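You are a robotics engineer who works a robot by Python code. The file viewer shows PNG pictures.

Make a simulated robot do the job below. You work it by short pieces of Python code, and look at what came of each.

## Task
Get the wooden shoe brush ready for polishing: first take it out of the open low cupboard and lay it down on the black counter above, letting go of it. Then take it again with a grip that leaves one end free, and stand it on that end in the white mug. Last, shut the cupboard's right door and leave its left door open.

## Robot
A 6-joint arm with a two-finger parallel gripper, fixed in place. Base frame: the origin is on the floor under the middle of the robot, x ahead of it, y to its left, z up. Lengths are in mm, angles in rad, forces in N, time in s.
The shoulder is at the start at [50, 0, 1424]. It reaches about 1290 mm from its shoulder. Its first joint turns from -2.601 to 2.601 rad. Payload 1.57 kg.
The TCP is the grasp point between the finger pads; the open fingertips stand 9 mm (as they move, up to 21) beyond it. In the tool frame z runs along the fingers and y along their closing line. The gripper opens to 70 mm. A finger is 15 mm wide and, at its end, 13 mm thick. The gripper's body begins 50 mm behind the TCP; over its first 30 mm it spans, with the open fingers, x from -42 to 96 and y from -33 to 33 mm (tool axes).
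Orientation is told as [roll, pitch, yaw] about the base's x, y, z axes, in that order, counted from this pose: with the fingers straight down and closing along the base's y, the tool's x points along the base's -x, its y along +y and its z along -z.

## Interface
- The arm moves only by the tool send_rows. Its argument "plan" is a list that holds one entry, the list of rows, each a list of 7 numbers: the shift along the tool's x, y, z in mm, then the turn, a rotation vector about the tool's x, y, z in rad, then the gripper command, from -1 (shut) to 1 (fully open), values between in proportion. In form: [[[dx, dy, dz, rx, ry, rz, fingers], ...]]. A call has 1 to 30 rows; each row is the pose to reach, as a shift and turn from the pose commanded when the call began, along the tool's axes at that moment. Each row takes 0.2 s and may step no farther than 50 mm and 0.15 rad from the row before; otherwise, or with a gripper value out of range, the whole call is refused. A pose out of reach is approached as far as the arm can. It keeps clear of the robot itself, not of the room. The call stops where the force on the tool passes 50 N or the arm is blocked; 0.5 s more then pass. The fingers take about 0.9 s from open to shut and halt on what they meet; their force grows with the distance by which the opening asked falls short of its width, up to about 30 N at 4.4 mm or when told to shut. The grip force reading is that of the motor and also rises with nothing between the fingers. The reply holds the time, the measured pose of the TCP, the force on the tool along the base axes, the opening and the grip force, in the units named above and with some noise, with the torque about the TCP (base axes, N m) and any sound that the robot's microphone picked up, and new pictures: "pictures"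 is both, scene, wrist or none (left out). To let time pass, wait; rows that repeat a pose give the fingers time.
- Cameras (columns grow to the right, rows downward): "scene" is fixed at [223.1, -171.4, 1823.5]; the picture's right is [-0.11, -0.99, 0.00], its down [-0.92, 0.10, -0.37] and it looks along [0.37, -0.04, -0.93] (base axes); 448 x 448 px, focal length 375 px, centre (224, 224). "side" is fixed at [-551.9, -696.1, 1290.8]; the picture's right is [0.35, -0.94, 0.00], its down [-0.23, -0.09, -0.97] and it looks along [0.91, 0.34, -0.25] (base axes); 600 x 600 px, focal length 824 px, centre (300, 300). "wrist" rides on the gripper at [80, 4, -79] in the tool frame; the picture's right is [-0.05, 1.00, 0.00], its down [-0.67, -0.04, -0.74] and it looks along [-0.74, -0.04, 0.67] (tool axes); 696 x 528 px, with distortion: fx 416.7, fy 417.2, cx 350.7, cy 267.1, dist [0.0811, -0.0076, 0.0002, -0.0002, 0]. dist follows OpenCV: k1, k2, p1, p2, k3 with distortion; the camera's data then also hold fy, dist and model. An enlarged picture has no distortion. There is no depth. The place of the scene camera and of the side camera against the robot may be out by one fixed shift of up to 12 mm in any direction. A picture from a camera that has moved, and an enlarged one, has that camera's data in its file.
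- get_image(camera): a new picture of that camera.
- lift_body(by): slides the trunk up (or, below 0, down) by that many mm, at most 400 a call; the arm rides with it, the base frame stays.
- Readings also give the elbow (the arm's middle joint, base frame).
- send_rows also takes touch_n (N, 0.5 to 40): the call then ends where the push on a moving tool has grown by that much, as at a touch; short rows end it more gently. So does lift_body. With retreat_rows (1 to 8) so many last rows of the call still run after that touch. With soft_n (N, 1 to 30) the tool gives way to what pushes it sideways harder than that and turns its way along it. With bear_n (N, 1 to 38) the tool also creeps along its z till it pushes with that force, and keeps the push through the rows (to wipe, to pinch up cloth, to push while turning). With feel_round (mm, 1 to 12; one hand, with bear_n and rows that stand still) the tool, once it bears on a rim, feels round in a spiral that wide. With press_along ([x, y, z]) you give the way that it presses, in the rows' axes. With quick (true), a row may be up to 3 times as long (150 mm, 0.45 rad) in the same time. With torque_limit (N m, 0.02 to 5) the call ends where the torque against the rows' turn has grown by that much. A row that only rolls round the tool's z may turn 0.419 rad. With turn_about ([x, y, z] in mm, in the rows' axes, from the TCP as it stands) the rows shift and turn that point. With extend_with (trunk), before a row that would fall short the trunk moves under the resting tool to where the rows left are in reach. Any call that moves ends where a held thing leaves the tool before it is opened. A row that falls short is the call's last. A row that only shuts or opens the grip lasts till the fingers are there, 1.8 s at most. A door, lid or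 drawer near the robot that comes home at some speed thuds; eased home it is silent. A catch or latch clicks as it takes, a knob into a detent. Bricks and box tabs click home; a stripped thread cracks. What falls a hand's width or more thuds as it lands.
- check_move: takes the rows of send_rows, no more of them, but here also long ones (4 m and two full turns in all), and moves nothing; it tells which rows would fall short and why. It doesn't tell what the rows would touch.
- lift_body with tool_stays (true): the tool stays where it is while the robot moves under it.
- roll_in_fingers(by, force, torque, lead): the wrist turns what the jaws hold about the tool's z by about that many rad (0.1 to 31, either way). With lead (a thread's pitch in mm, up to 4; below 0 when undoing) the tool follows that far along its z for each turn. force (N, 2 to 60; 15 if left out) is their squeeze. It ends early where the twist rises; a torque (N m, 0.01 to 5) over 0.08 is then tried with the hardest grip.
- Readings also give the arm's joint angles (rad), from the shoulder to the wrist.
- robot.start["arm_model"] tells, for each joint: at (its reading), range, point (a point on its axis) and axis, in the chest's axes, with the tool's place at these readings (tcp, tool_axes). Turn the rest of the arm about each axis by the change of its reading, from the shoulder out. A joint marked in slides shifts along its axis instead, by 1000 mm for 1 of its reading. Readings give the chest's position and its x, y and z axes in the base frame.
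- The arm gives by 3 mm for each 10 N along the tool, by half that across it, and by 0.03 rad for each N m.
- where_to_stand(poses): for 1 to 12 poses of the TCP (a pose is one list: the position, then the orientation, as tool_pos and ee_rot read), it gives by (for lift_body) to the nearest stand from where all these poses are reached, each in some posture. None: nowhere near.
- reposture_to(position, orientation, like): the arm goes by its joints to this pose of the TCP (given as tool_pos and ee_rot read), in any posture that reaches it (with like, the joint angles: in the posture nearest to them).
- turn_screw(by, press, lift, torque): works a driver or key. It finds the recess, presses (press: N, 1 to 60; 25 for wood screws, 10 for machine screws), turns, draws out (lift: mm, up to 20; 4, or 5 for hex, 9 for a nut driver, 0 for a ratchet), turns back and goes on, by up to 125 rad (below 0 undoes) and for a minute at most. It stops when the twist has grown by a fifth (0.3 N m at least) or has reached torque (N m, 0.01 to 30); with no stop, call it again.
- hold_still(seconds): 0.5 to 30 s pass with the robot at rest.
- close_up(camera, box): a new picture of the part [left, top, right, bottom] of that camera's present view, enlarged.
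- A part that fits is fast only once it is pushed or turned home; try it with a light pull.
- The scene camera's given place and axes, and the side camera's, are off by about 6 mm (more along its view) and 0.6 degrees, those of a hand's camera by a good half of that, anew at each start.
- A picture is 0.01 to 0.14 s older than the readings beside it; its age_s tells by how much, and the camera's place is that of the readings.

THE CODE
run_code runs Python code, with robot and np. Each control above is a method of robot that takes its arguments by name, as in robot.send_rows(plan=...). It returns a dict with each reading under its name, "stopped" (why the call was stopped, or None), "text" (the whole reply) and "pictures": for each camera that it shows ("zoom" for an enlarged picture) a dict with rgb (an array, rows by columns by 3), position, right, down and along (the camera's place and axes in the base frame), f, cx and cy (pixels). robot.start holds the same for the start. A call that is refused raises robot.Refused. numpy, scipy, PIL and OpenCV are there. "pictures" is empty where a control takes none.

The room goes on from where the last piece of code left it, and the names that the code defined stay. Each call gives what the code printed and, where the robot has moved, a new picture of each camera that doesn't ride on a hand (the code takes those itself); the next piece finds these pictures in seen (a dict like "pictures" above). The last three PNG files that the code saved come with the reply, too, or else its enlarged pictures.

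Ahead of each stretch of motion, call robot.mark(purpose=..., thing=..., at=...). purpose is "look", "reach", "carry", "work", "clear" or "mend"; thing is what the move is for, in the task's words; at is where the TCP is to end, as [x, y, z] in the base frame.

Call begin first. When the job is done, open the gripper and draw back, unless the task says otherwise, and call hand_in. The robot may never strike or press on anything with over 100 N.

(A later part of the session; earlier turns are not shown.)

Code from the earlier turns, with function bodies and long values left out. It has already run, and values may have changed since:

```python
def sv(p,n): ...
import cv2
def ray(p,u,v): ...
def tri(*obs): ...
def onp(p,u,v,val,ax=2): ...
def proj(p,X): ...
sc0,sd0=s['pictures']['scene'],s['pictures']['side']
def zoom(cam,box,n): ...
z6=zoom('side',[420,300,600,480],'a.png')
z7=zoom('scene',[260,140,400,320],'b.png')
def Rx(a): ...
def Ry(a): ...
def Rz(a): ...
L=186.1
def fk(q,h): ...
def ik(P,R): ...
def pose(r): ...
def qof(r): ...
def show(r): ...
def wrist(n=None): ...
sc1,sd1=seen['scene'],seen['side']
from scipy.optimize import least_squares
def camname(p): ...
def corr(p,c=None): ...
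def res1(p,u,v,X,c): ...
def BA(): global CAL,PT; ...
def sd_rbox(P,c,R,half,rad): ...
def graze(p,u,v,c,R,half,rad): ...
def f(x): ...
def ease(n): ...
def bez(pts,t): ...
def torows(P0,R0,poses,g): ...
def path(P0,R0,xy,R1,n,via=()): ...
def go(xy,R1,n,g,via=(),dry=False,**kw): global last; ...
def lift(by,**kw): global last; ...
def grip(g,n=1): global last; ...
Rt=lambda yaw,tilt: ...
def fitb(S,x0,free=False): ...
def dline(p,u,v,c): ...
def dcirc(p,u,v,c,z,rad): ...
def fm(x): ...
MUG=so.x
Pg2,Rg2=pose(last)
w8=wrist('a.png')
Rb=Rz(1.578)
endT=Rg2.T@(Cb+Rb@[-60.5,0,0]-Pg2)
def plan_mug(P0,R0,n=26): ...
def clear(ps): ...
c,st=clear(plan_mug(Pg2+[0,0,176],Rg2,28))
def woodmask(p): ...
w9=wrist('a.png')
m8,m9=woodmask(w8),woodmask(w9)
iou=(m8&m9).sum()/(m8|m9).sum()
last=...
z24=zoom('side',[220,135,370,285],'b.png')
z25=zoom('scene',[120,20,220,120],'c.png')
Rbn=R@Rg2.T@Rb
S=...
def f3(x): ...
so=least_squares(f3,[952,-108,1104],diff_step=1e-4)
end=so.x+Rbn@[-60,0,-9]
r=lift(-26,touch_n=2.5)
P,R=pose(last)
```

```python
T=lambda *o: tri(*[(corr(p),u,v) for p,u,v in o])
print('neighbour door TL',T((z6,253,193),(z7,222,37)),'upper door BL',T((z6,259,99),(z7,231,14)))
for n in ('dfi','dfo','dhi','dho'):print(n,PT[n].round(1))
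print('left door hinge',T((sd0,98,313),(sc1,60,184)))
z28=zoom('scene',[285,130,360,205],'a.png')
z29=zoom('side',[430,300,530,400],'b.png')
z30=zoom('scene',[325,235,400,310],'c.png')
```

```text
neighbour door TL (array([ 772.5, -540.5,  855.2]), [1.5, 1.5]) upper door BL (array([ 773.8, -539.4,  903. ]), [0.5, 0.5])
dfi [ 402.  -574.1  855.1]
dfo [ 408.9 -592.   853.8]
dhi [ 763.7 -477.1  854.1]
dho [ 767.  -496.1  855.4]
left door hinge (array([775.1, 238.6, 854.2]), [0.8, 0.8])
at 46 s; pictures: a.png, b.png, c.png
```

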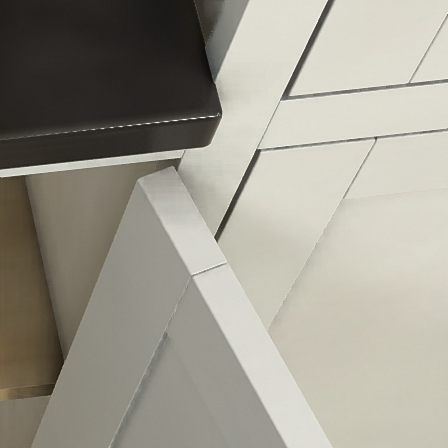

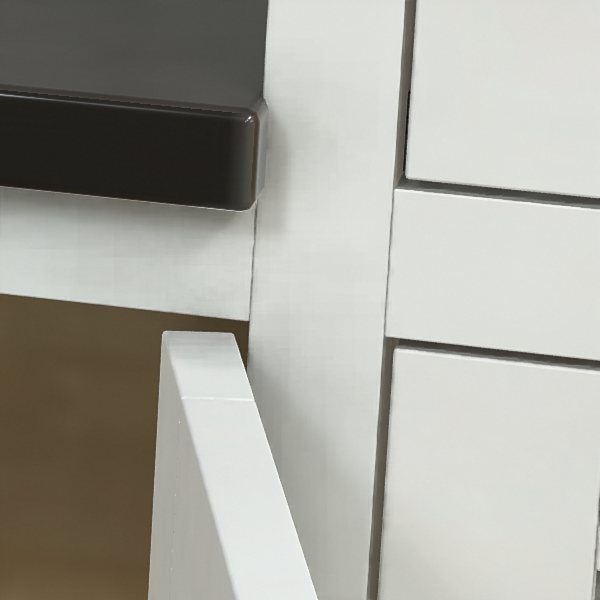

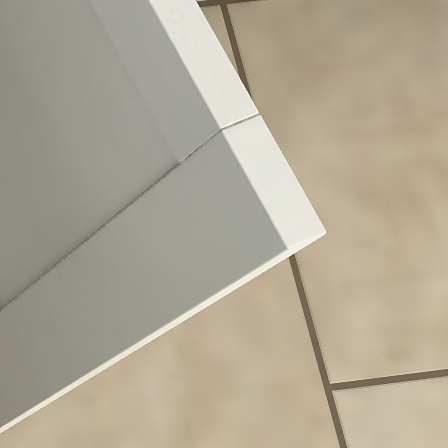

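```python
H=np.array([770.5,-497.]);TILT=55
def doorpose(th,rad=270):
    t=np.radians(th);d=np.array([-np.sin(t),np.cos(t)]);n=np.array([-np.cos(t),-np.sin(t)])
    R=Rt(th*48/113,TILT);F=H+rad*d+(4+7*th/105)*n
    return F-21*R[:2,2],R
for th in (113,105,80,60,40,20,0):
    xy,R=doorpose(th);print(th,xy.round(),ik([*xy,834],R)[0].round(2),ik([*xy,834],R)[1].round())
xyd,Rd=doorpose(113)
robot.mark(purpose='clear',thing='wooden shoe brush',at=[850,-96,1044])
last=robot.send_rows(plan=[[[0,0,0,0,0,0,g] for g in (0.4,0.6,0.8,1,1)]]);show(last)
assert last['width']>60
go([850,-96],None,6,1)
w12=wrist('a.png')
z31=zoom('side',[240,175,350,285],'b.png')
ps=go(xyd,Rd,22,[1]*3+[-1]*19,via=[[620,-90]],dry=True)
print([p[0][:2].round().tolist() for p in ps], min(ik(*p)[0][1] for p in ps))
```

```text
113 [ 515. -626.] [  1.11 823.31   0.92  -1.88  -1.8 ] 941.0
105 [ 500. -590.] [  1.11 775.77   0.93  -1.83  -1.76] 941.0
80 [ 489. -469.] [  1.06 635.89   0.96  -1.64  -1.62] 941.0
60 [ 517. -376.] [  0.93 551.07   0.95  -1.41  -1.46] 941.0
40 [ 575. -299.] [  0.74 512.08   0.89  -1.14  -1.24] 941.0
20 [ 656. -248.] [  0.54 529.25   0.73  -0.88  -0.96] 941.0
0 [ 749. -227.] [  0.39 591.87   0.5   -0.71  -0.63] 941.0
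{'stopped': None, 'time_s': 47.9, 'tool_pos': [946.6, -106.7, 1042.5], 'ee_rot': [0.004, -0.884, -0.125], 'wrist_force': [0.3, 0.4, -0.6], 'moment': [-0.01, 0.0, -0.03], 'width': 69.9, 'gripper_force': 0.1, 'joint angles': [0.119, 0.0, 0.15, 0.129, -0.002, -0.688, 0.005], 'chest position': [-0.0, 0.6, 1162.2]} []
{'stopped': None, 'time_s': 49.6, 'tool_pos': [850.9, -95.7, 1043.7], 'ee_rot': [0.004, -0.88, -0.124], 'wrist_force': [-0.6, 0.6, -0.2], 'moment': [-0.05, 0.02, -0.02], 'width': 69.9, 'gripper_force': 0.0, 'joint angles': [0.119, 0.0, 0.101, 0.08, 0.0, -0.689, 0.003], 'chest position': [1.2, -0.0, 1162.3]} []
every row is in reach
[[849.0, -96.0], [842.0, -96.0], [830.0, -96.0], [815.0, -98.0], [796.0, -102.0], [775.0, -110.0], [751.0, -122.0], [727.0, -139.0], [701.0, -161.0], [676.0, -190.0], [651.0, -225.0], [628.0, -266.0], [607.0, -311.0], [587.0, -359.0], [570.0, -408.0], [555.0, -457.0], [542.0, -503.0], [532.0, -544.0], [525.0, -579.0], [519.0, -604.0], [516.0, -620.0], [515.0, -626.0]] 538.2840143811239
at 50 s; pictures: scene, side, a.png, b.png
```

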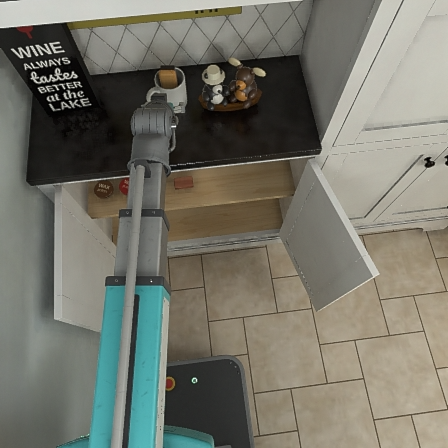

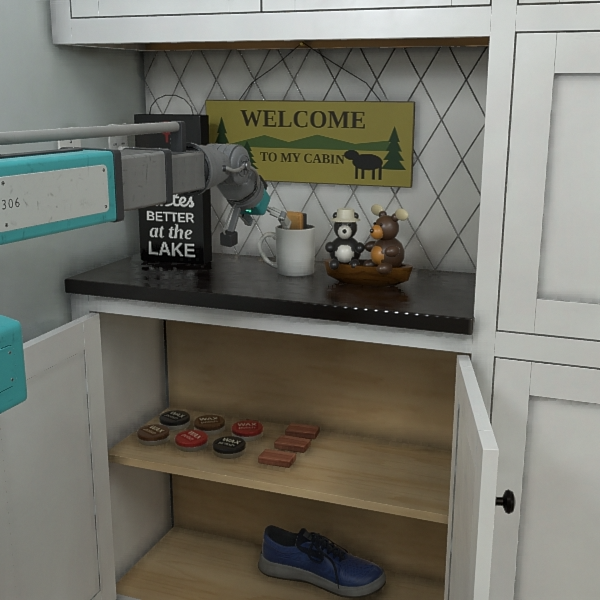

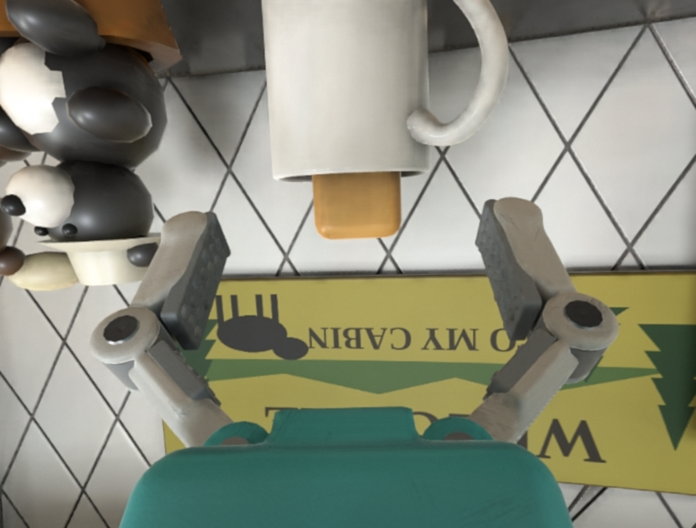

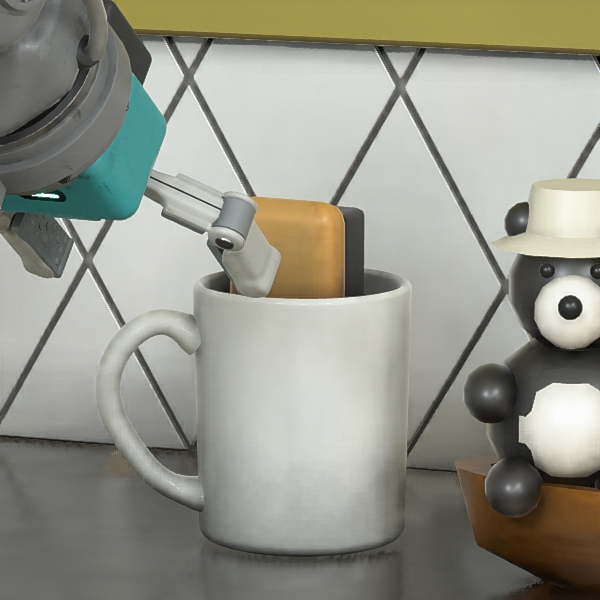

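```python
robot.mark(purpose='reach',thing="cupboard's right door",at=[float(xyd[0]),float(xyd[1]),834])
r=go(xyd,Rd,25,[1]*3+[-1]*22,via=[[640,-110]])
assert r['stopped'] is None and np.linalg.norm(np.array(r['tool_pos'][:2])-xyd)<6
r=lift(835-r['tool_pos'][2])
w13=wrist('a.png')
z32=zoom('side',[380,290,600,510],'b.png')
z33=zoom('scene',[298,180,448,330],'c.png')
```

```text
{'stopped': None, 'time_s': 54.9, 'tool_pos': [515.1, -627.1, 1055.4], 'ee_rot': [0.007, -0.958, 0.829], 'wrist_force': [-0.2, -1.0, 0.0], 'moment': [0.0, 0.03, 0.01], 'width': 0.0, 'gripper_force': 24.1, 'joint angles': [1.115, 0.0, 0.182, 0.164, 0.925, -1.881, -1.792], 'chest position': [1.0, -0.1, 1162.3]} []
{'stopped': None, 'time_s': 57.7, 'tool_pos': [515.9, -626.2, 834.6], 'ee_rot': [0.007, -0.96, 0.828], 'wrist_force': [0.5, 0.2, 0.4], 'moment': [-0.02, -0.02, -0.01], 'width': 0.0, 'gripper_force': 23.9, 'joint angles': [1.115, 0.0, 0.182, 0.164, 0.927, -1.88, -1.791], 'chest position': [0.4, 0.7, 940.7]} []
at 58 s; pictures: scene, side, a.png, b.png, c.png
```

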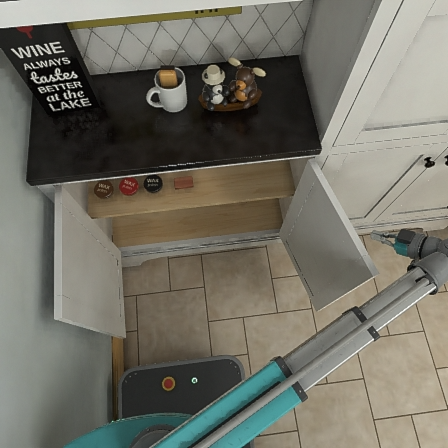

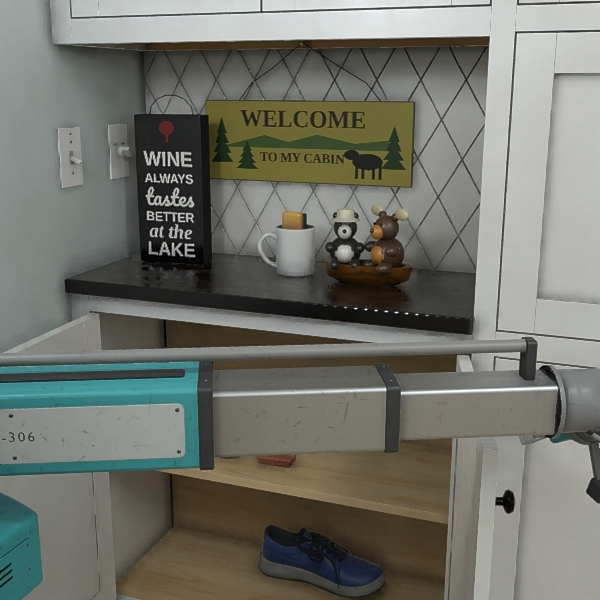

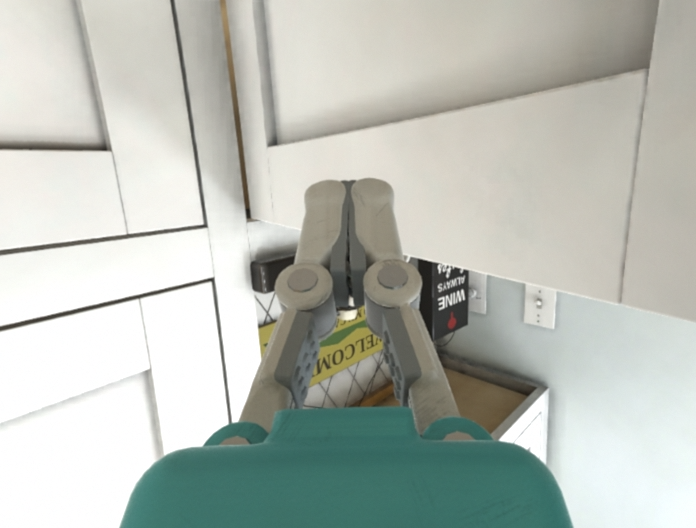

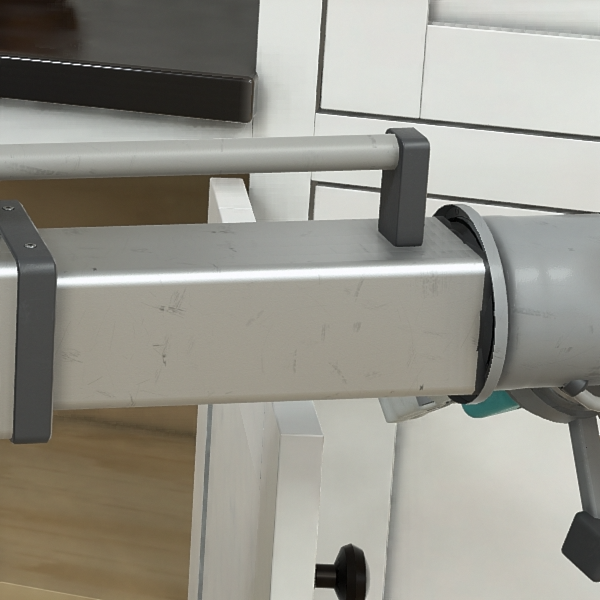

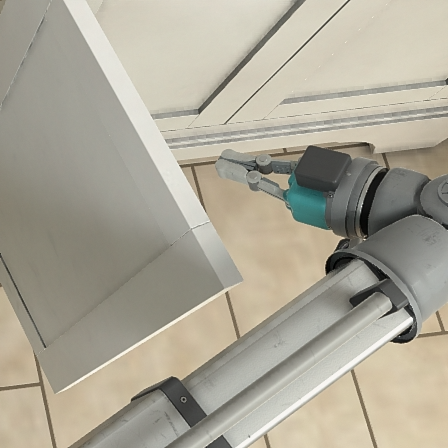

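```python
def arc(ths,dry=False,**kw):
    global last
    P0,R0=pose(last);h=(P0-L*R0[:,2])[2];ps=[]
    for th in ths:
        xy,R=doorpose(th);ps.append((np.array([*xy,h+L*R[2,2]]),R))
    rows=torows(P0,R0,ps,-1)
    if dry: return robot.check_move(plan=[rows])['text']
    last=robot.send_rows(plan=[rows],**kw);print(last['text']);return last
v=np.minimum(1,np.minimum(np.arange(1,31)/7,np.arange(30,0,-1)/6));ths=113-(113-16)*np.cumsum(v)/v.sum()
t=arc(ths,dry=True);print(t);assert 'every row' in t
robot.mark(purpose='work',thing="cupboard's right door",at=[751,-227,834])
arc(ths)
w14=wrist('a.png')
z34=zoom('side',[200,270,500,570],'b.png')
z35=zoom('scene',[160,110,330,280],'c.png')
```

```text
every row is in reach
time_s: 64.1
tool_pos: [671.4, -240.4, 836.3]
ee_rot: [-0.004, -0.962, 0.128]
wrist_force: [-0.2, 0.2, -0.4]
moment: [0.0, -0.04, -0.01]
width: 0.0
gripper_force: 23.3
joint angles: [0.506, 0.0, 0.037, 0.021, 0.7, -0.846, -0.906]
elbow: [431.6, -212.6, 941.8]
joints allow a turn about the tool's z of: [3.84, -2.094]
trunk travel left (down, up): [-437.0, 533.0]
chest position: [-1.1, -0.3, 941.0]
chest axes: [[1.0, 0.0, -0.0001], [0.0, 1.0, 0.0], [0.0001, 0.0, 1.0]]
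at 64 s; pictures: scene, side, a.png, b.png, c.png
```

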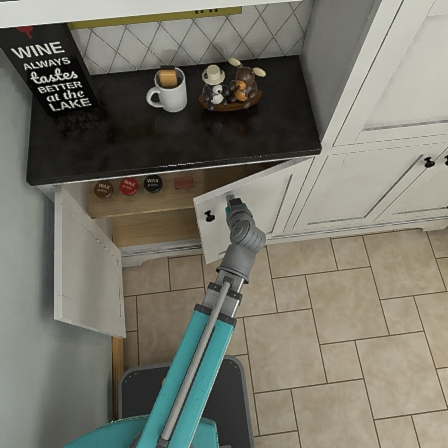

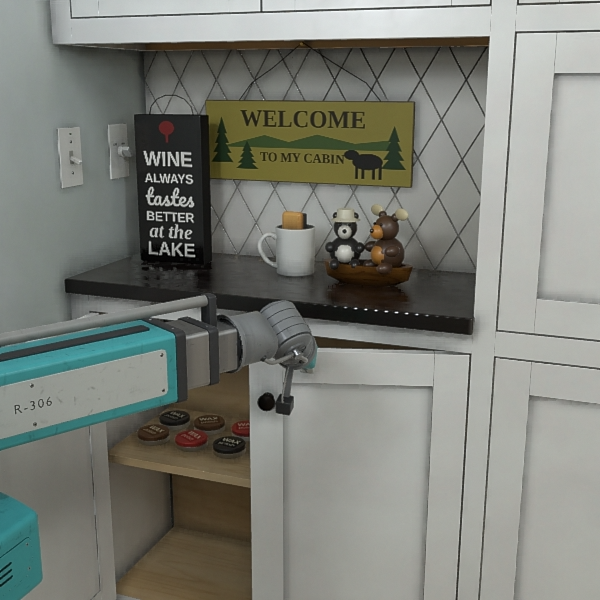

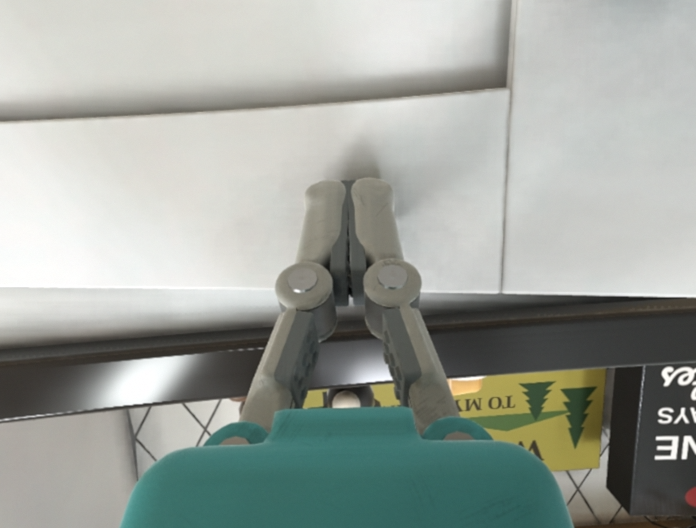

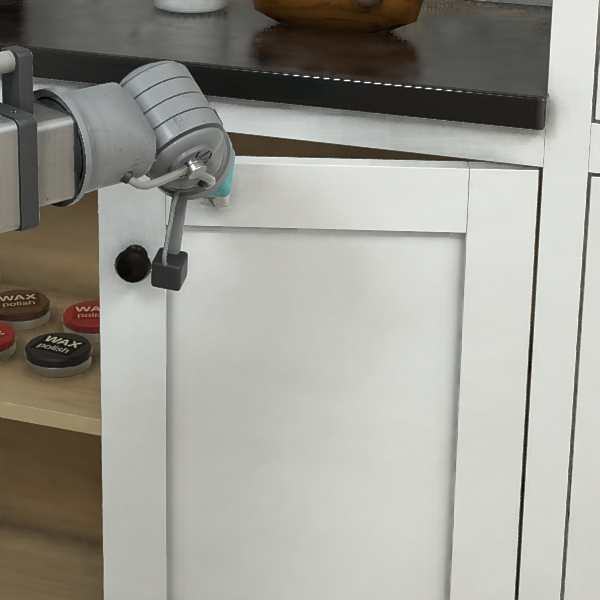

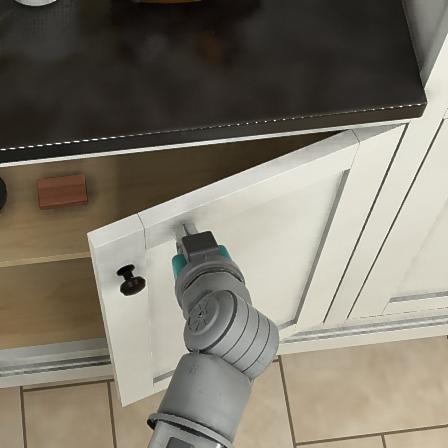

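```python
bx=onp(corr(z35),211,231,900);print('box front',bx,'door corner',onp(corr(z35),91,247,854.5))
assert bx[0]+82<750
r=arc(np.r_[np.linspace(15,3,13),np.linspace(2.4,-1.8,10)],touch_n=7)
w15=wrist('a.png')
z36=zoom('side',[230,290,500,560],'b.png')
z37=zoom('scene',[160,110,330,280],'c.png')
```

```text
box front [ 647.5 -259.1  900. ] door corner [ 665.8 -135.4  854.5]
time_s: 69.1
tool_pos: [749.4, -227.4, 835.4]
ee_rot: [-0.002, -0.956, -0.002]
wrist_force: [-1.8, -0.1, -0.5]
moment: [-0.02, 0.02, 0.01]
width: 0.0
gripper_force: 24.1
joint angles: [0.393, 0.0, 0.065, 0.049, 0.496, -0.714, -0.621]
elbow: [506.1, -187.9, 942.5]
joints allow a turn about the tool's z of: [3.491, -2.269]
trunk travel left (down, up): [-437.0, 533.0]
chest position: [-1.2, -0.3, 941.0]
chest axes: [[1.0, 0.0, 0.0], [0.0, 1.0, 0.0], [0.0, 0.0, 1.0]]
heard: click
stopped in row 22: the force on the tool changed by as much as was asked; the commanded pose now lies on the row's line, as far along as the tool got
at 69 s; pictures: scene, side, a.png, b.png, c.png
```

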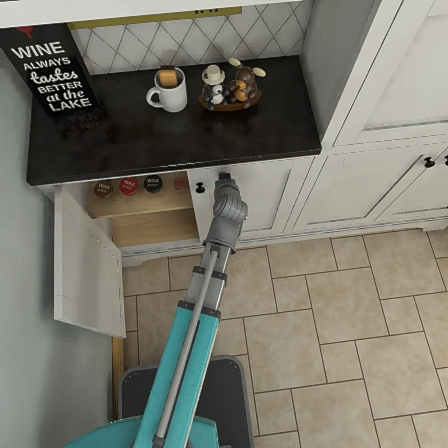

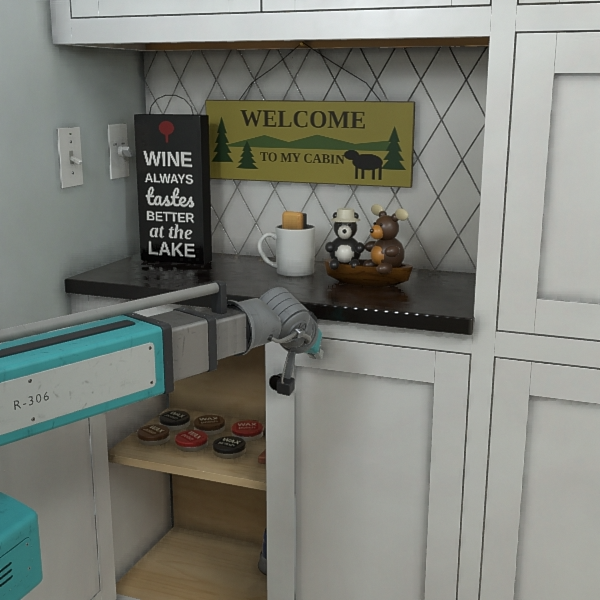

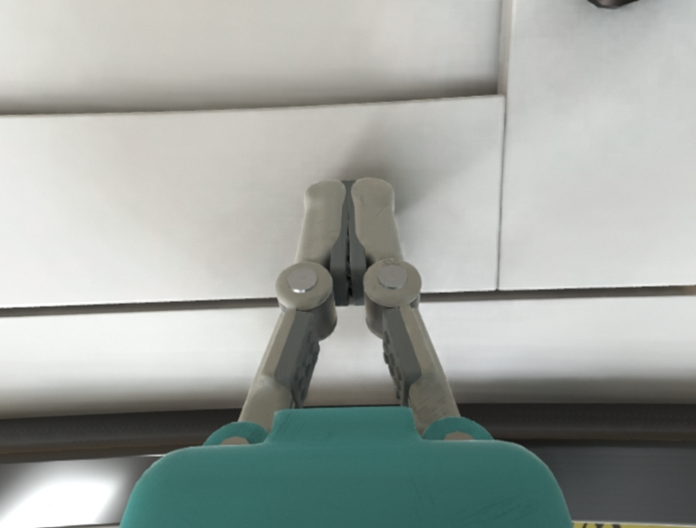

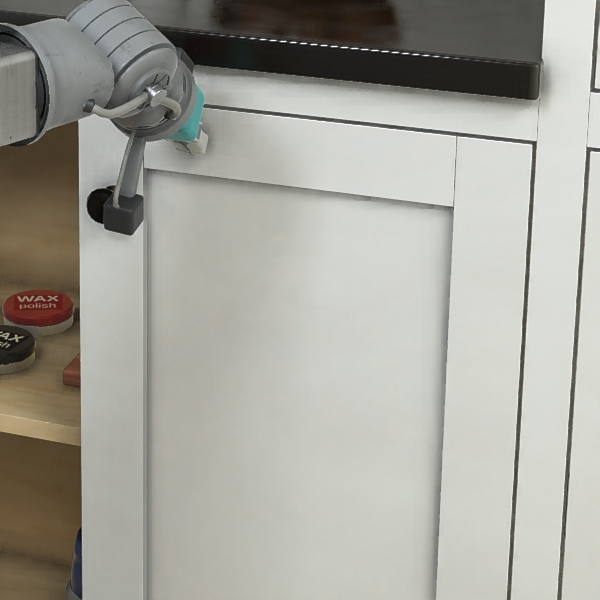

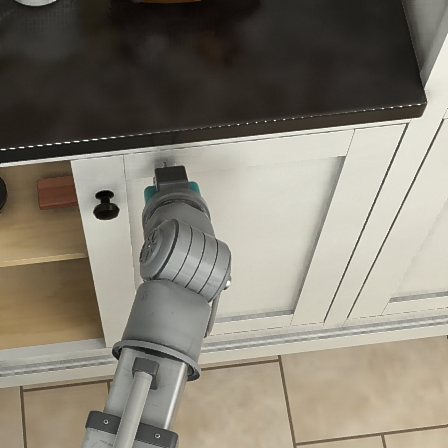

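```python
robot.mark(purpose='clear',thing="cupboard's right door",at=[612,-227,798])
go([612,-227],Rt(0,40),9,[-1,-1]+[1]*7)
w16=wrist('a.png')
z38=zoom('side',[220,180,500,460],'b.png')
z39=zoom('scene',[135,45,335,245],'c.png')
```

```text
{'stopped': None, 'time_s': 71.4, 'tool_pos': [613.2, -226.9, 798.8], 'ee_rot': [0.006, -0.698, -0.012], 'wrist_force': [-0.2, 0.2, -1.7], 'moment': [-0.01, -0.02, -0.01], 'width': 70.2, 'gripper_force': 0.1, 'joint angles': [0.471, 0.0, 0.016, 0.002, 0.363, -0.96, -0.578], 'chest position': [-1.2, -0.3, 941.0]} []
at 71 s; pictures: scene, side, a.png, b.png, c.png
```

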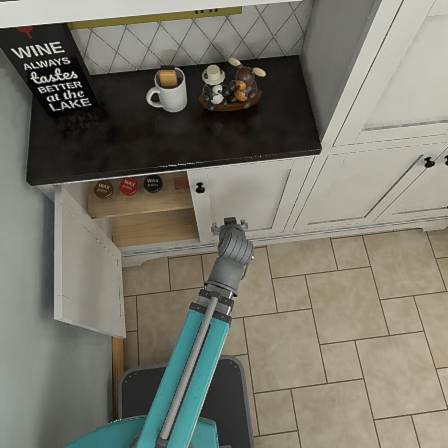

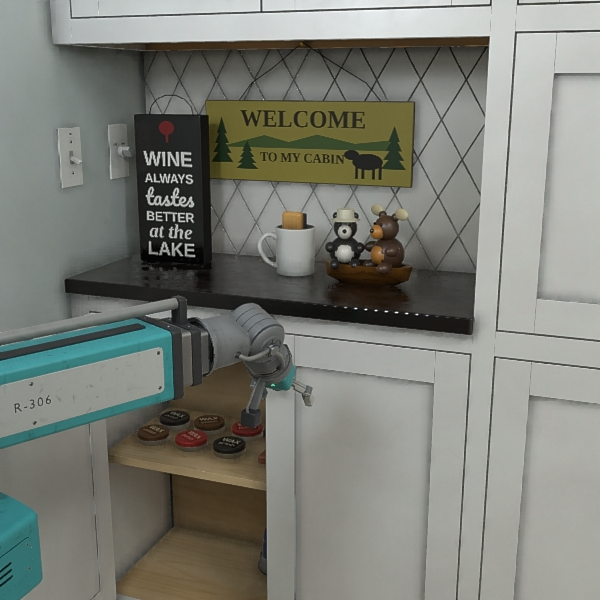

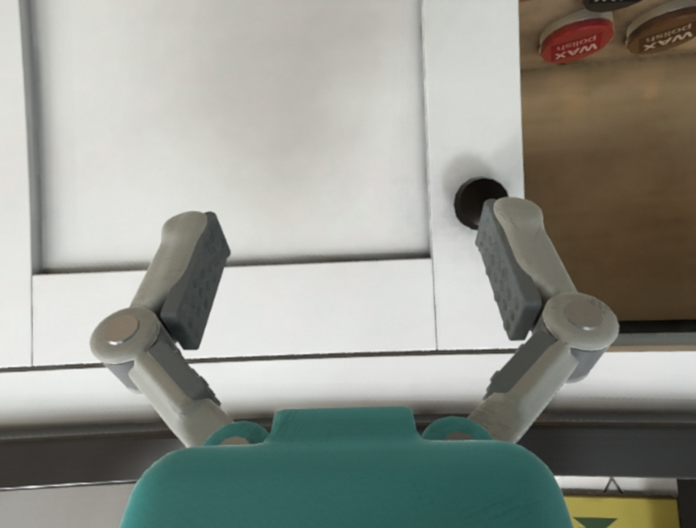

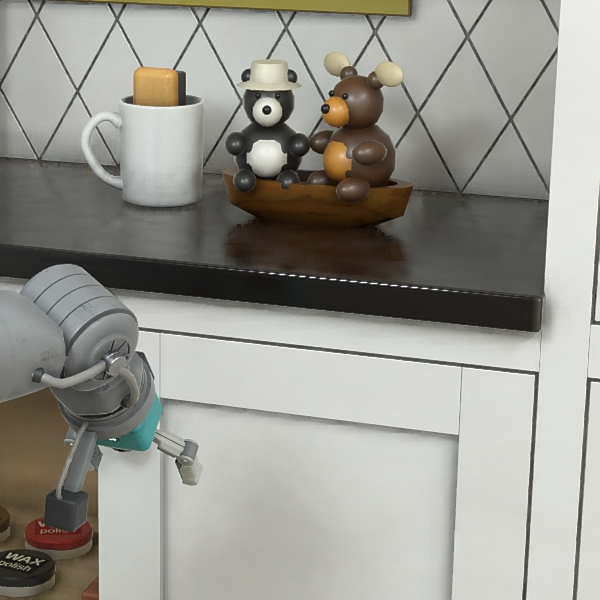

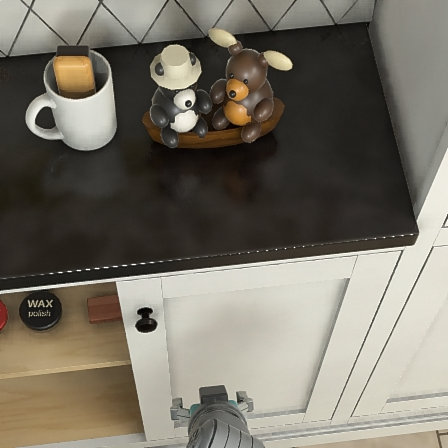

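Request:
hand_in()

```text
Handed in.
```

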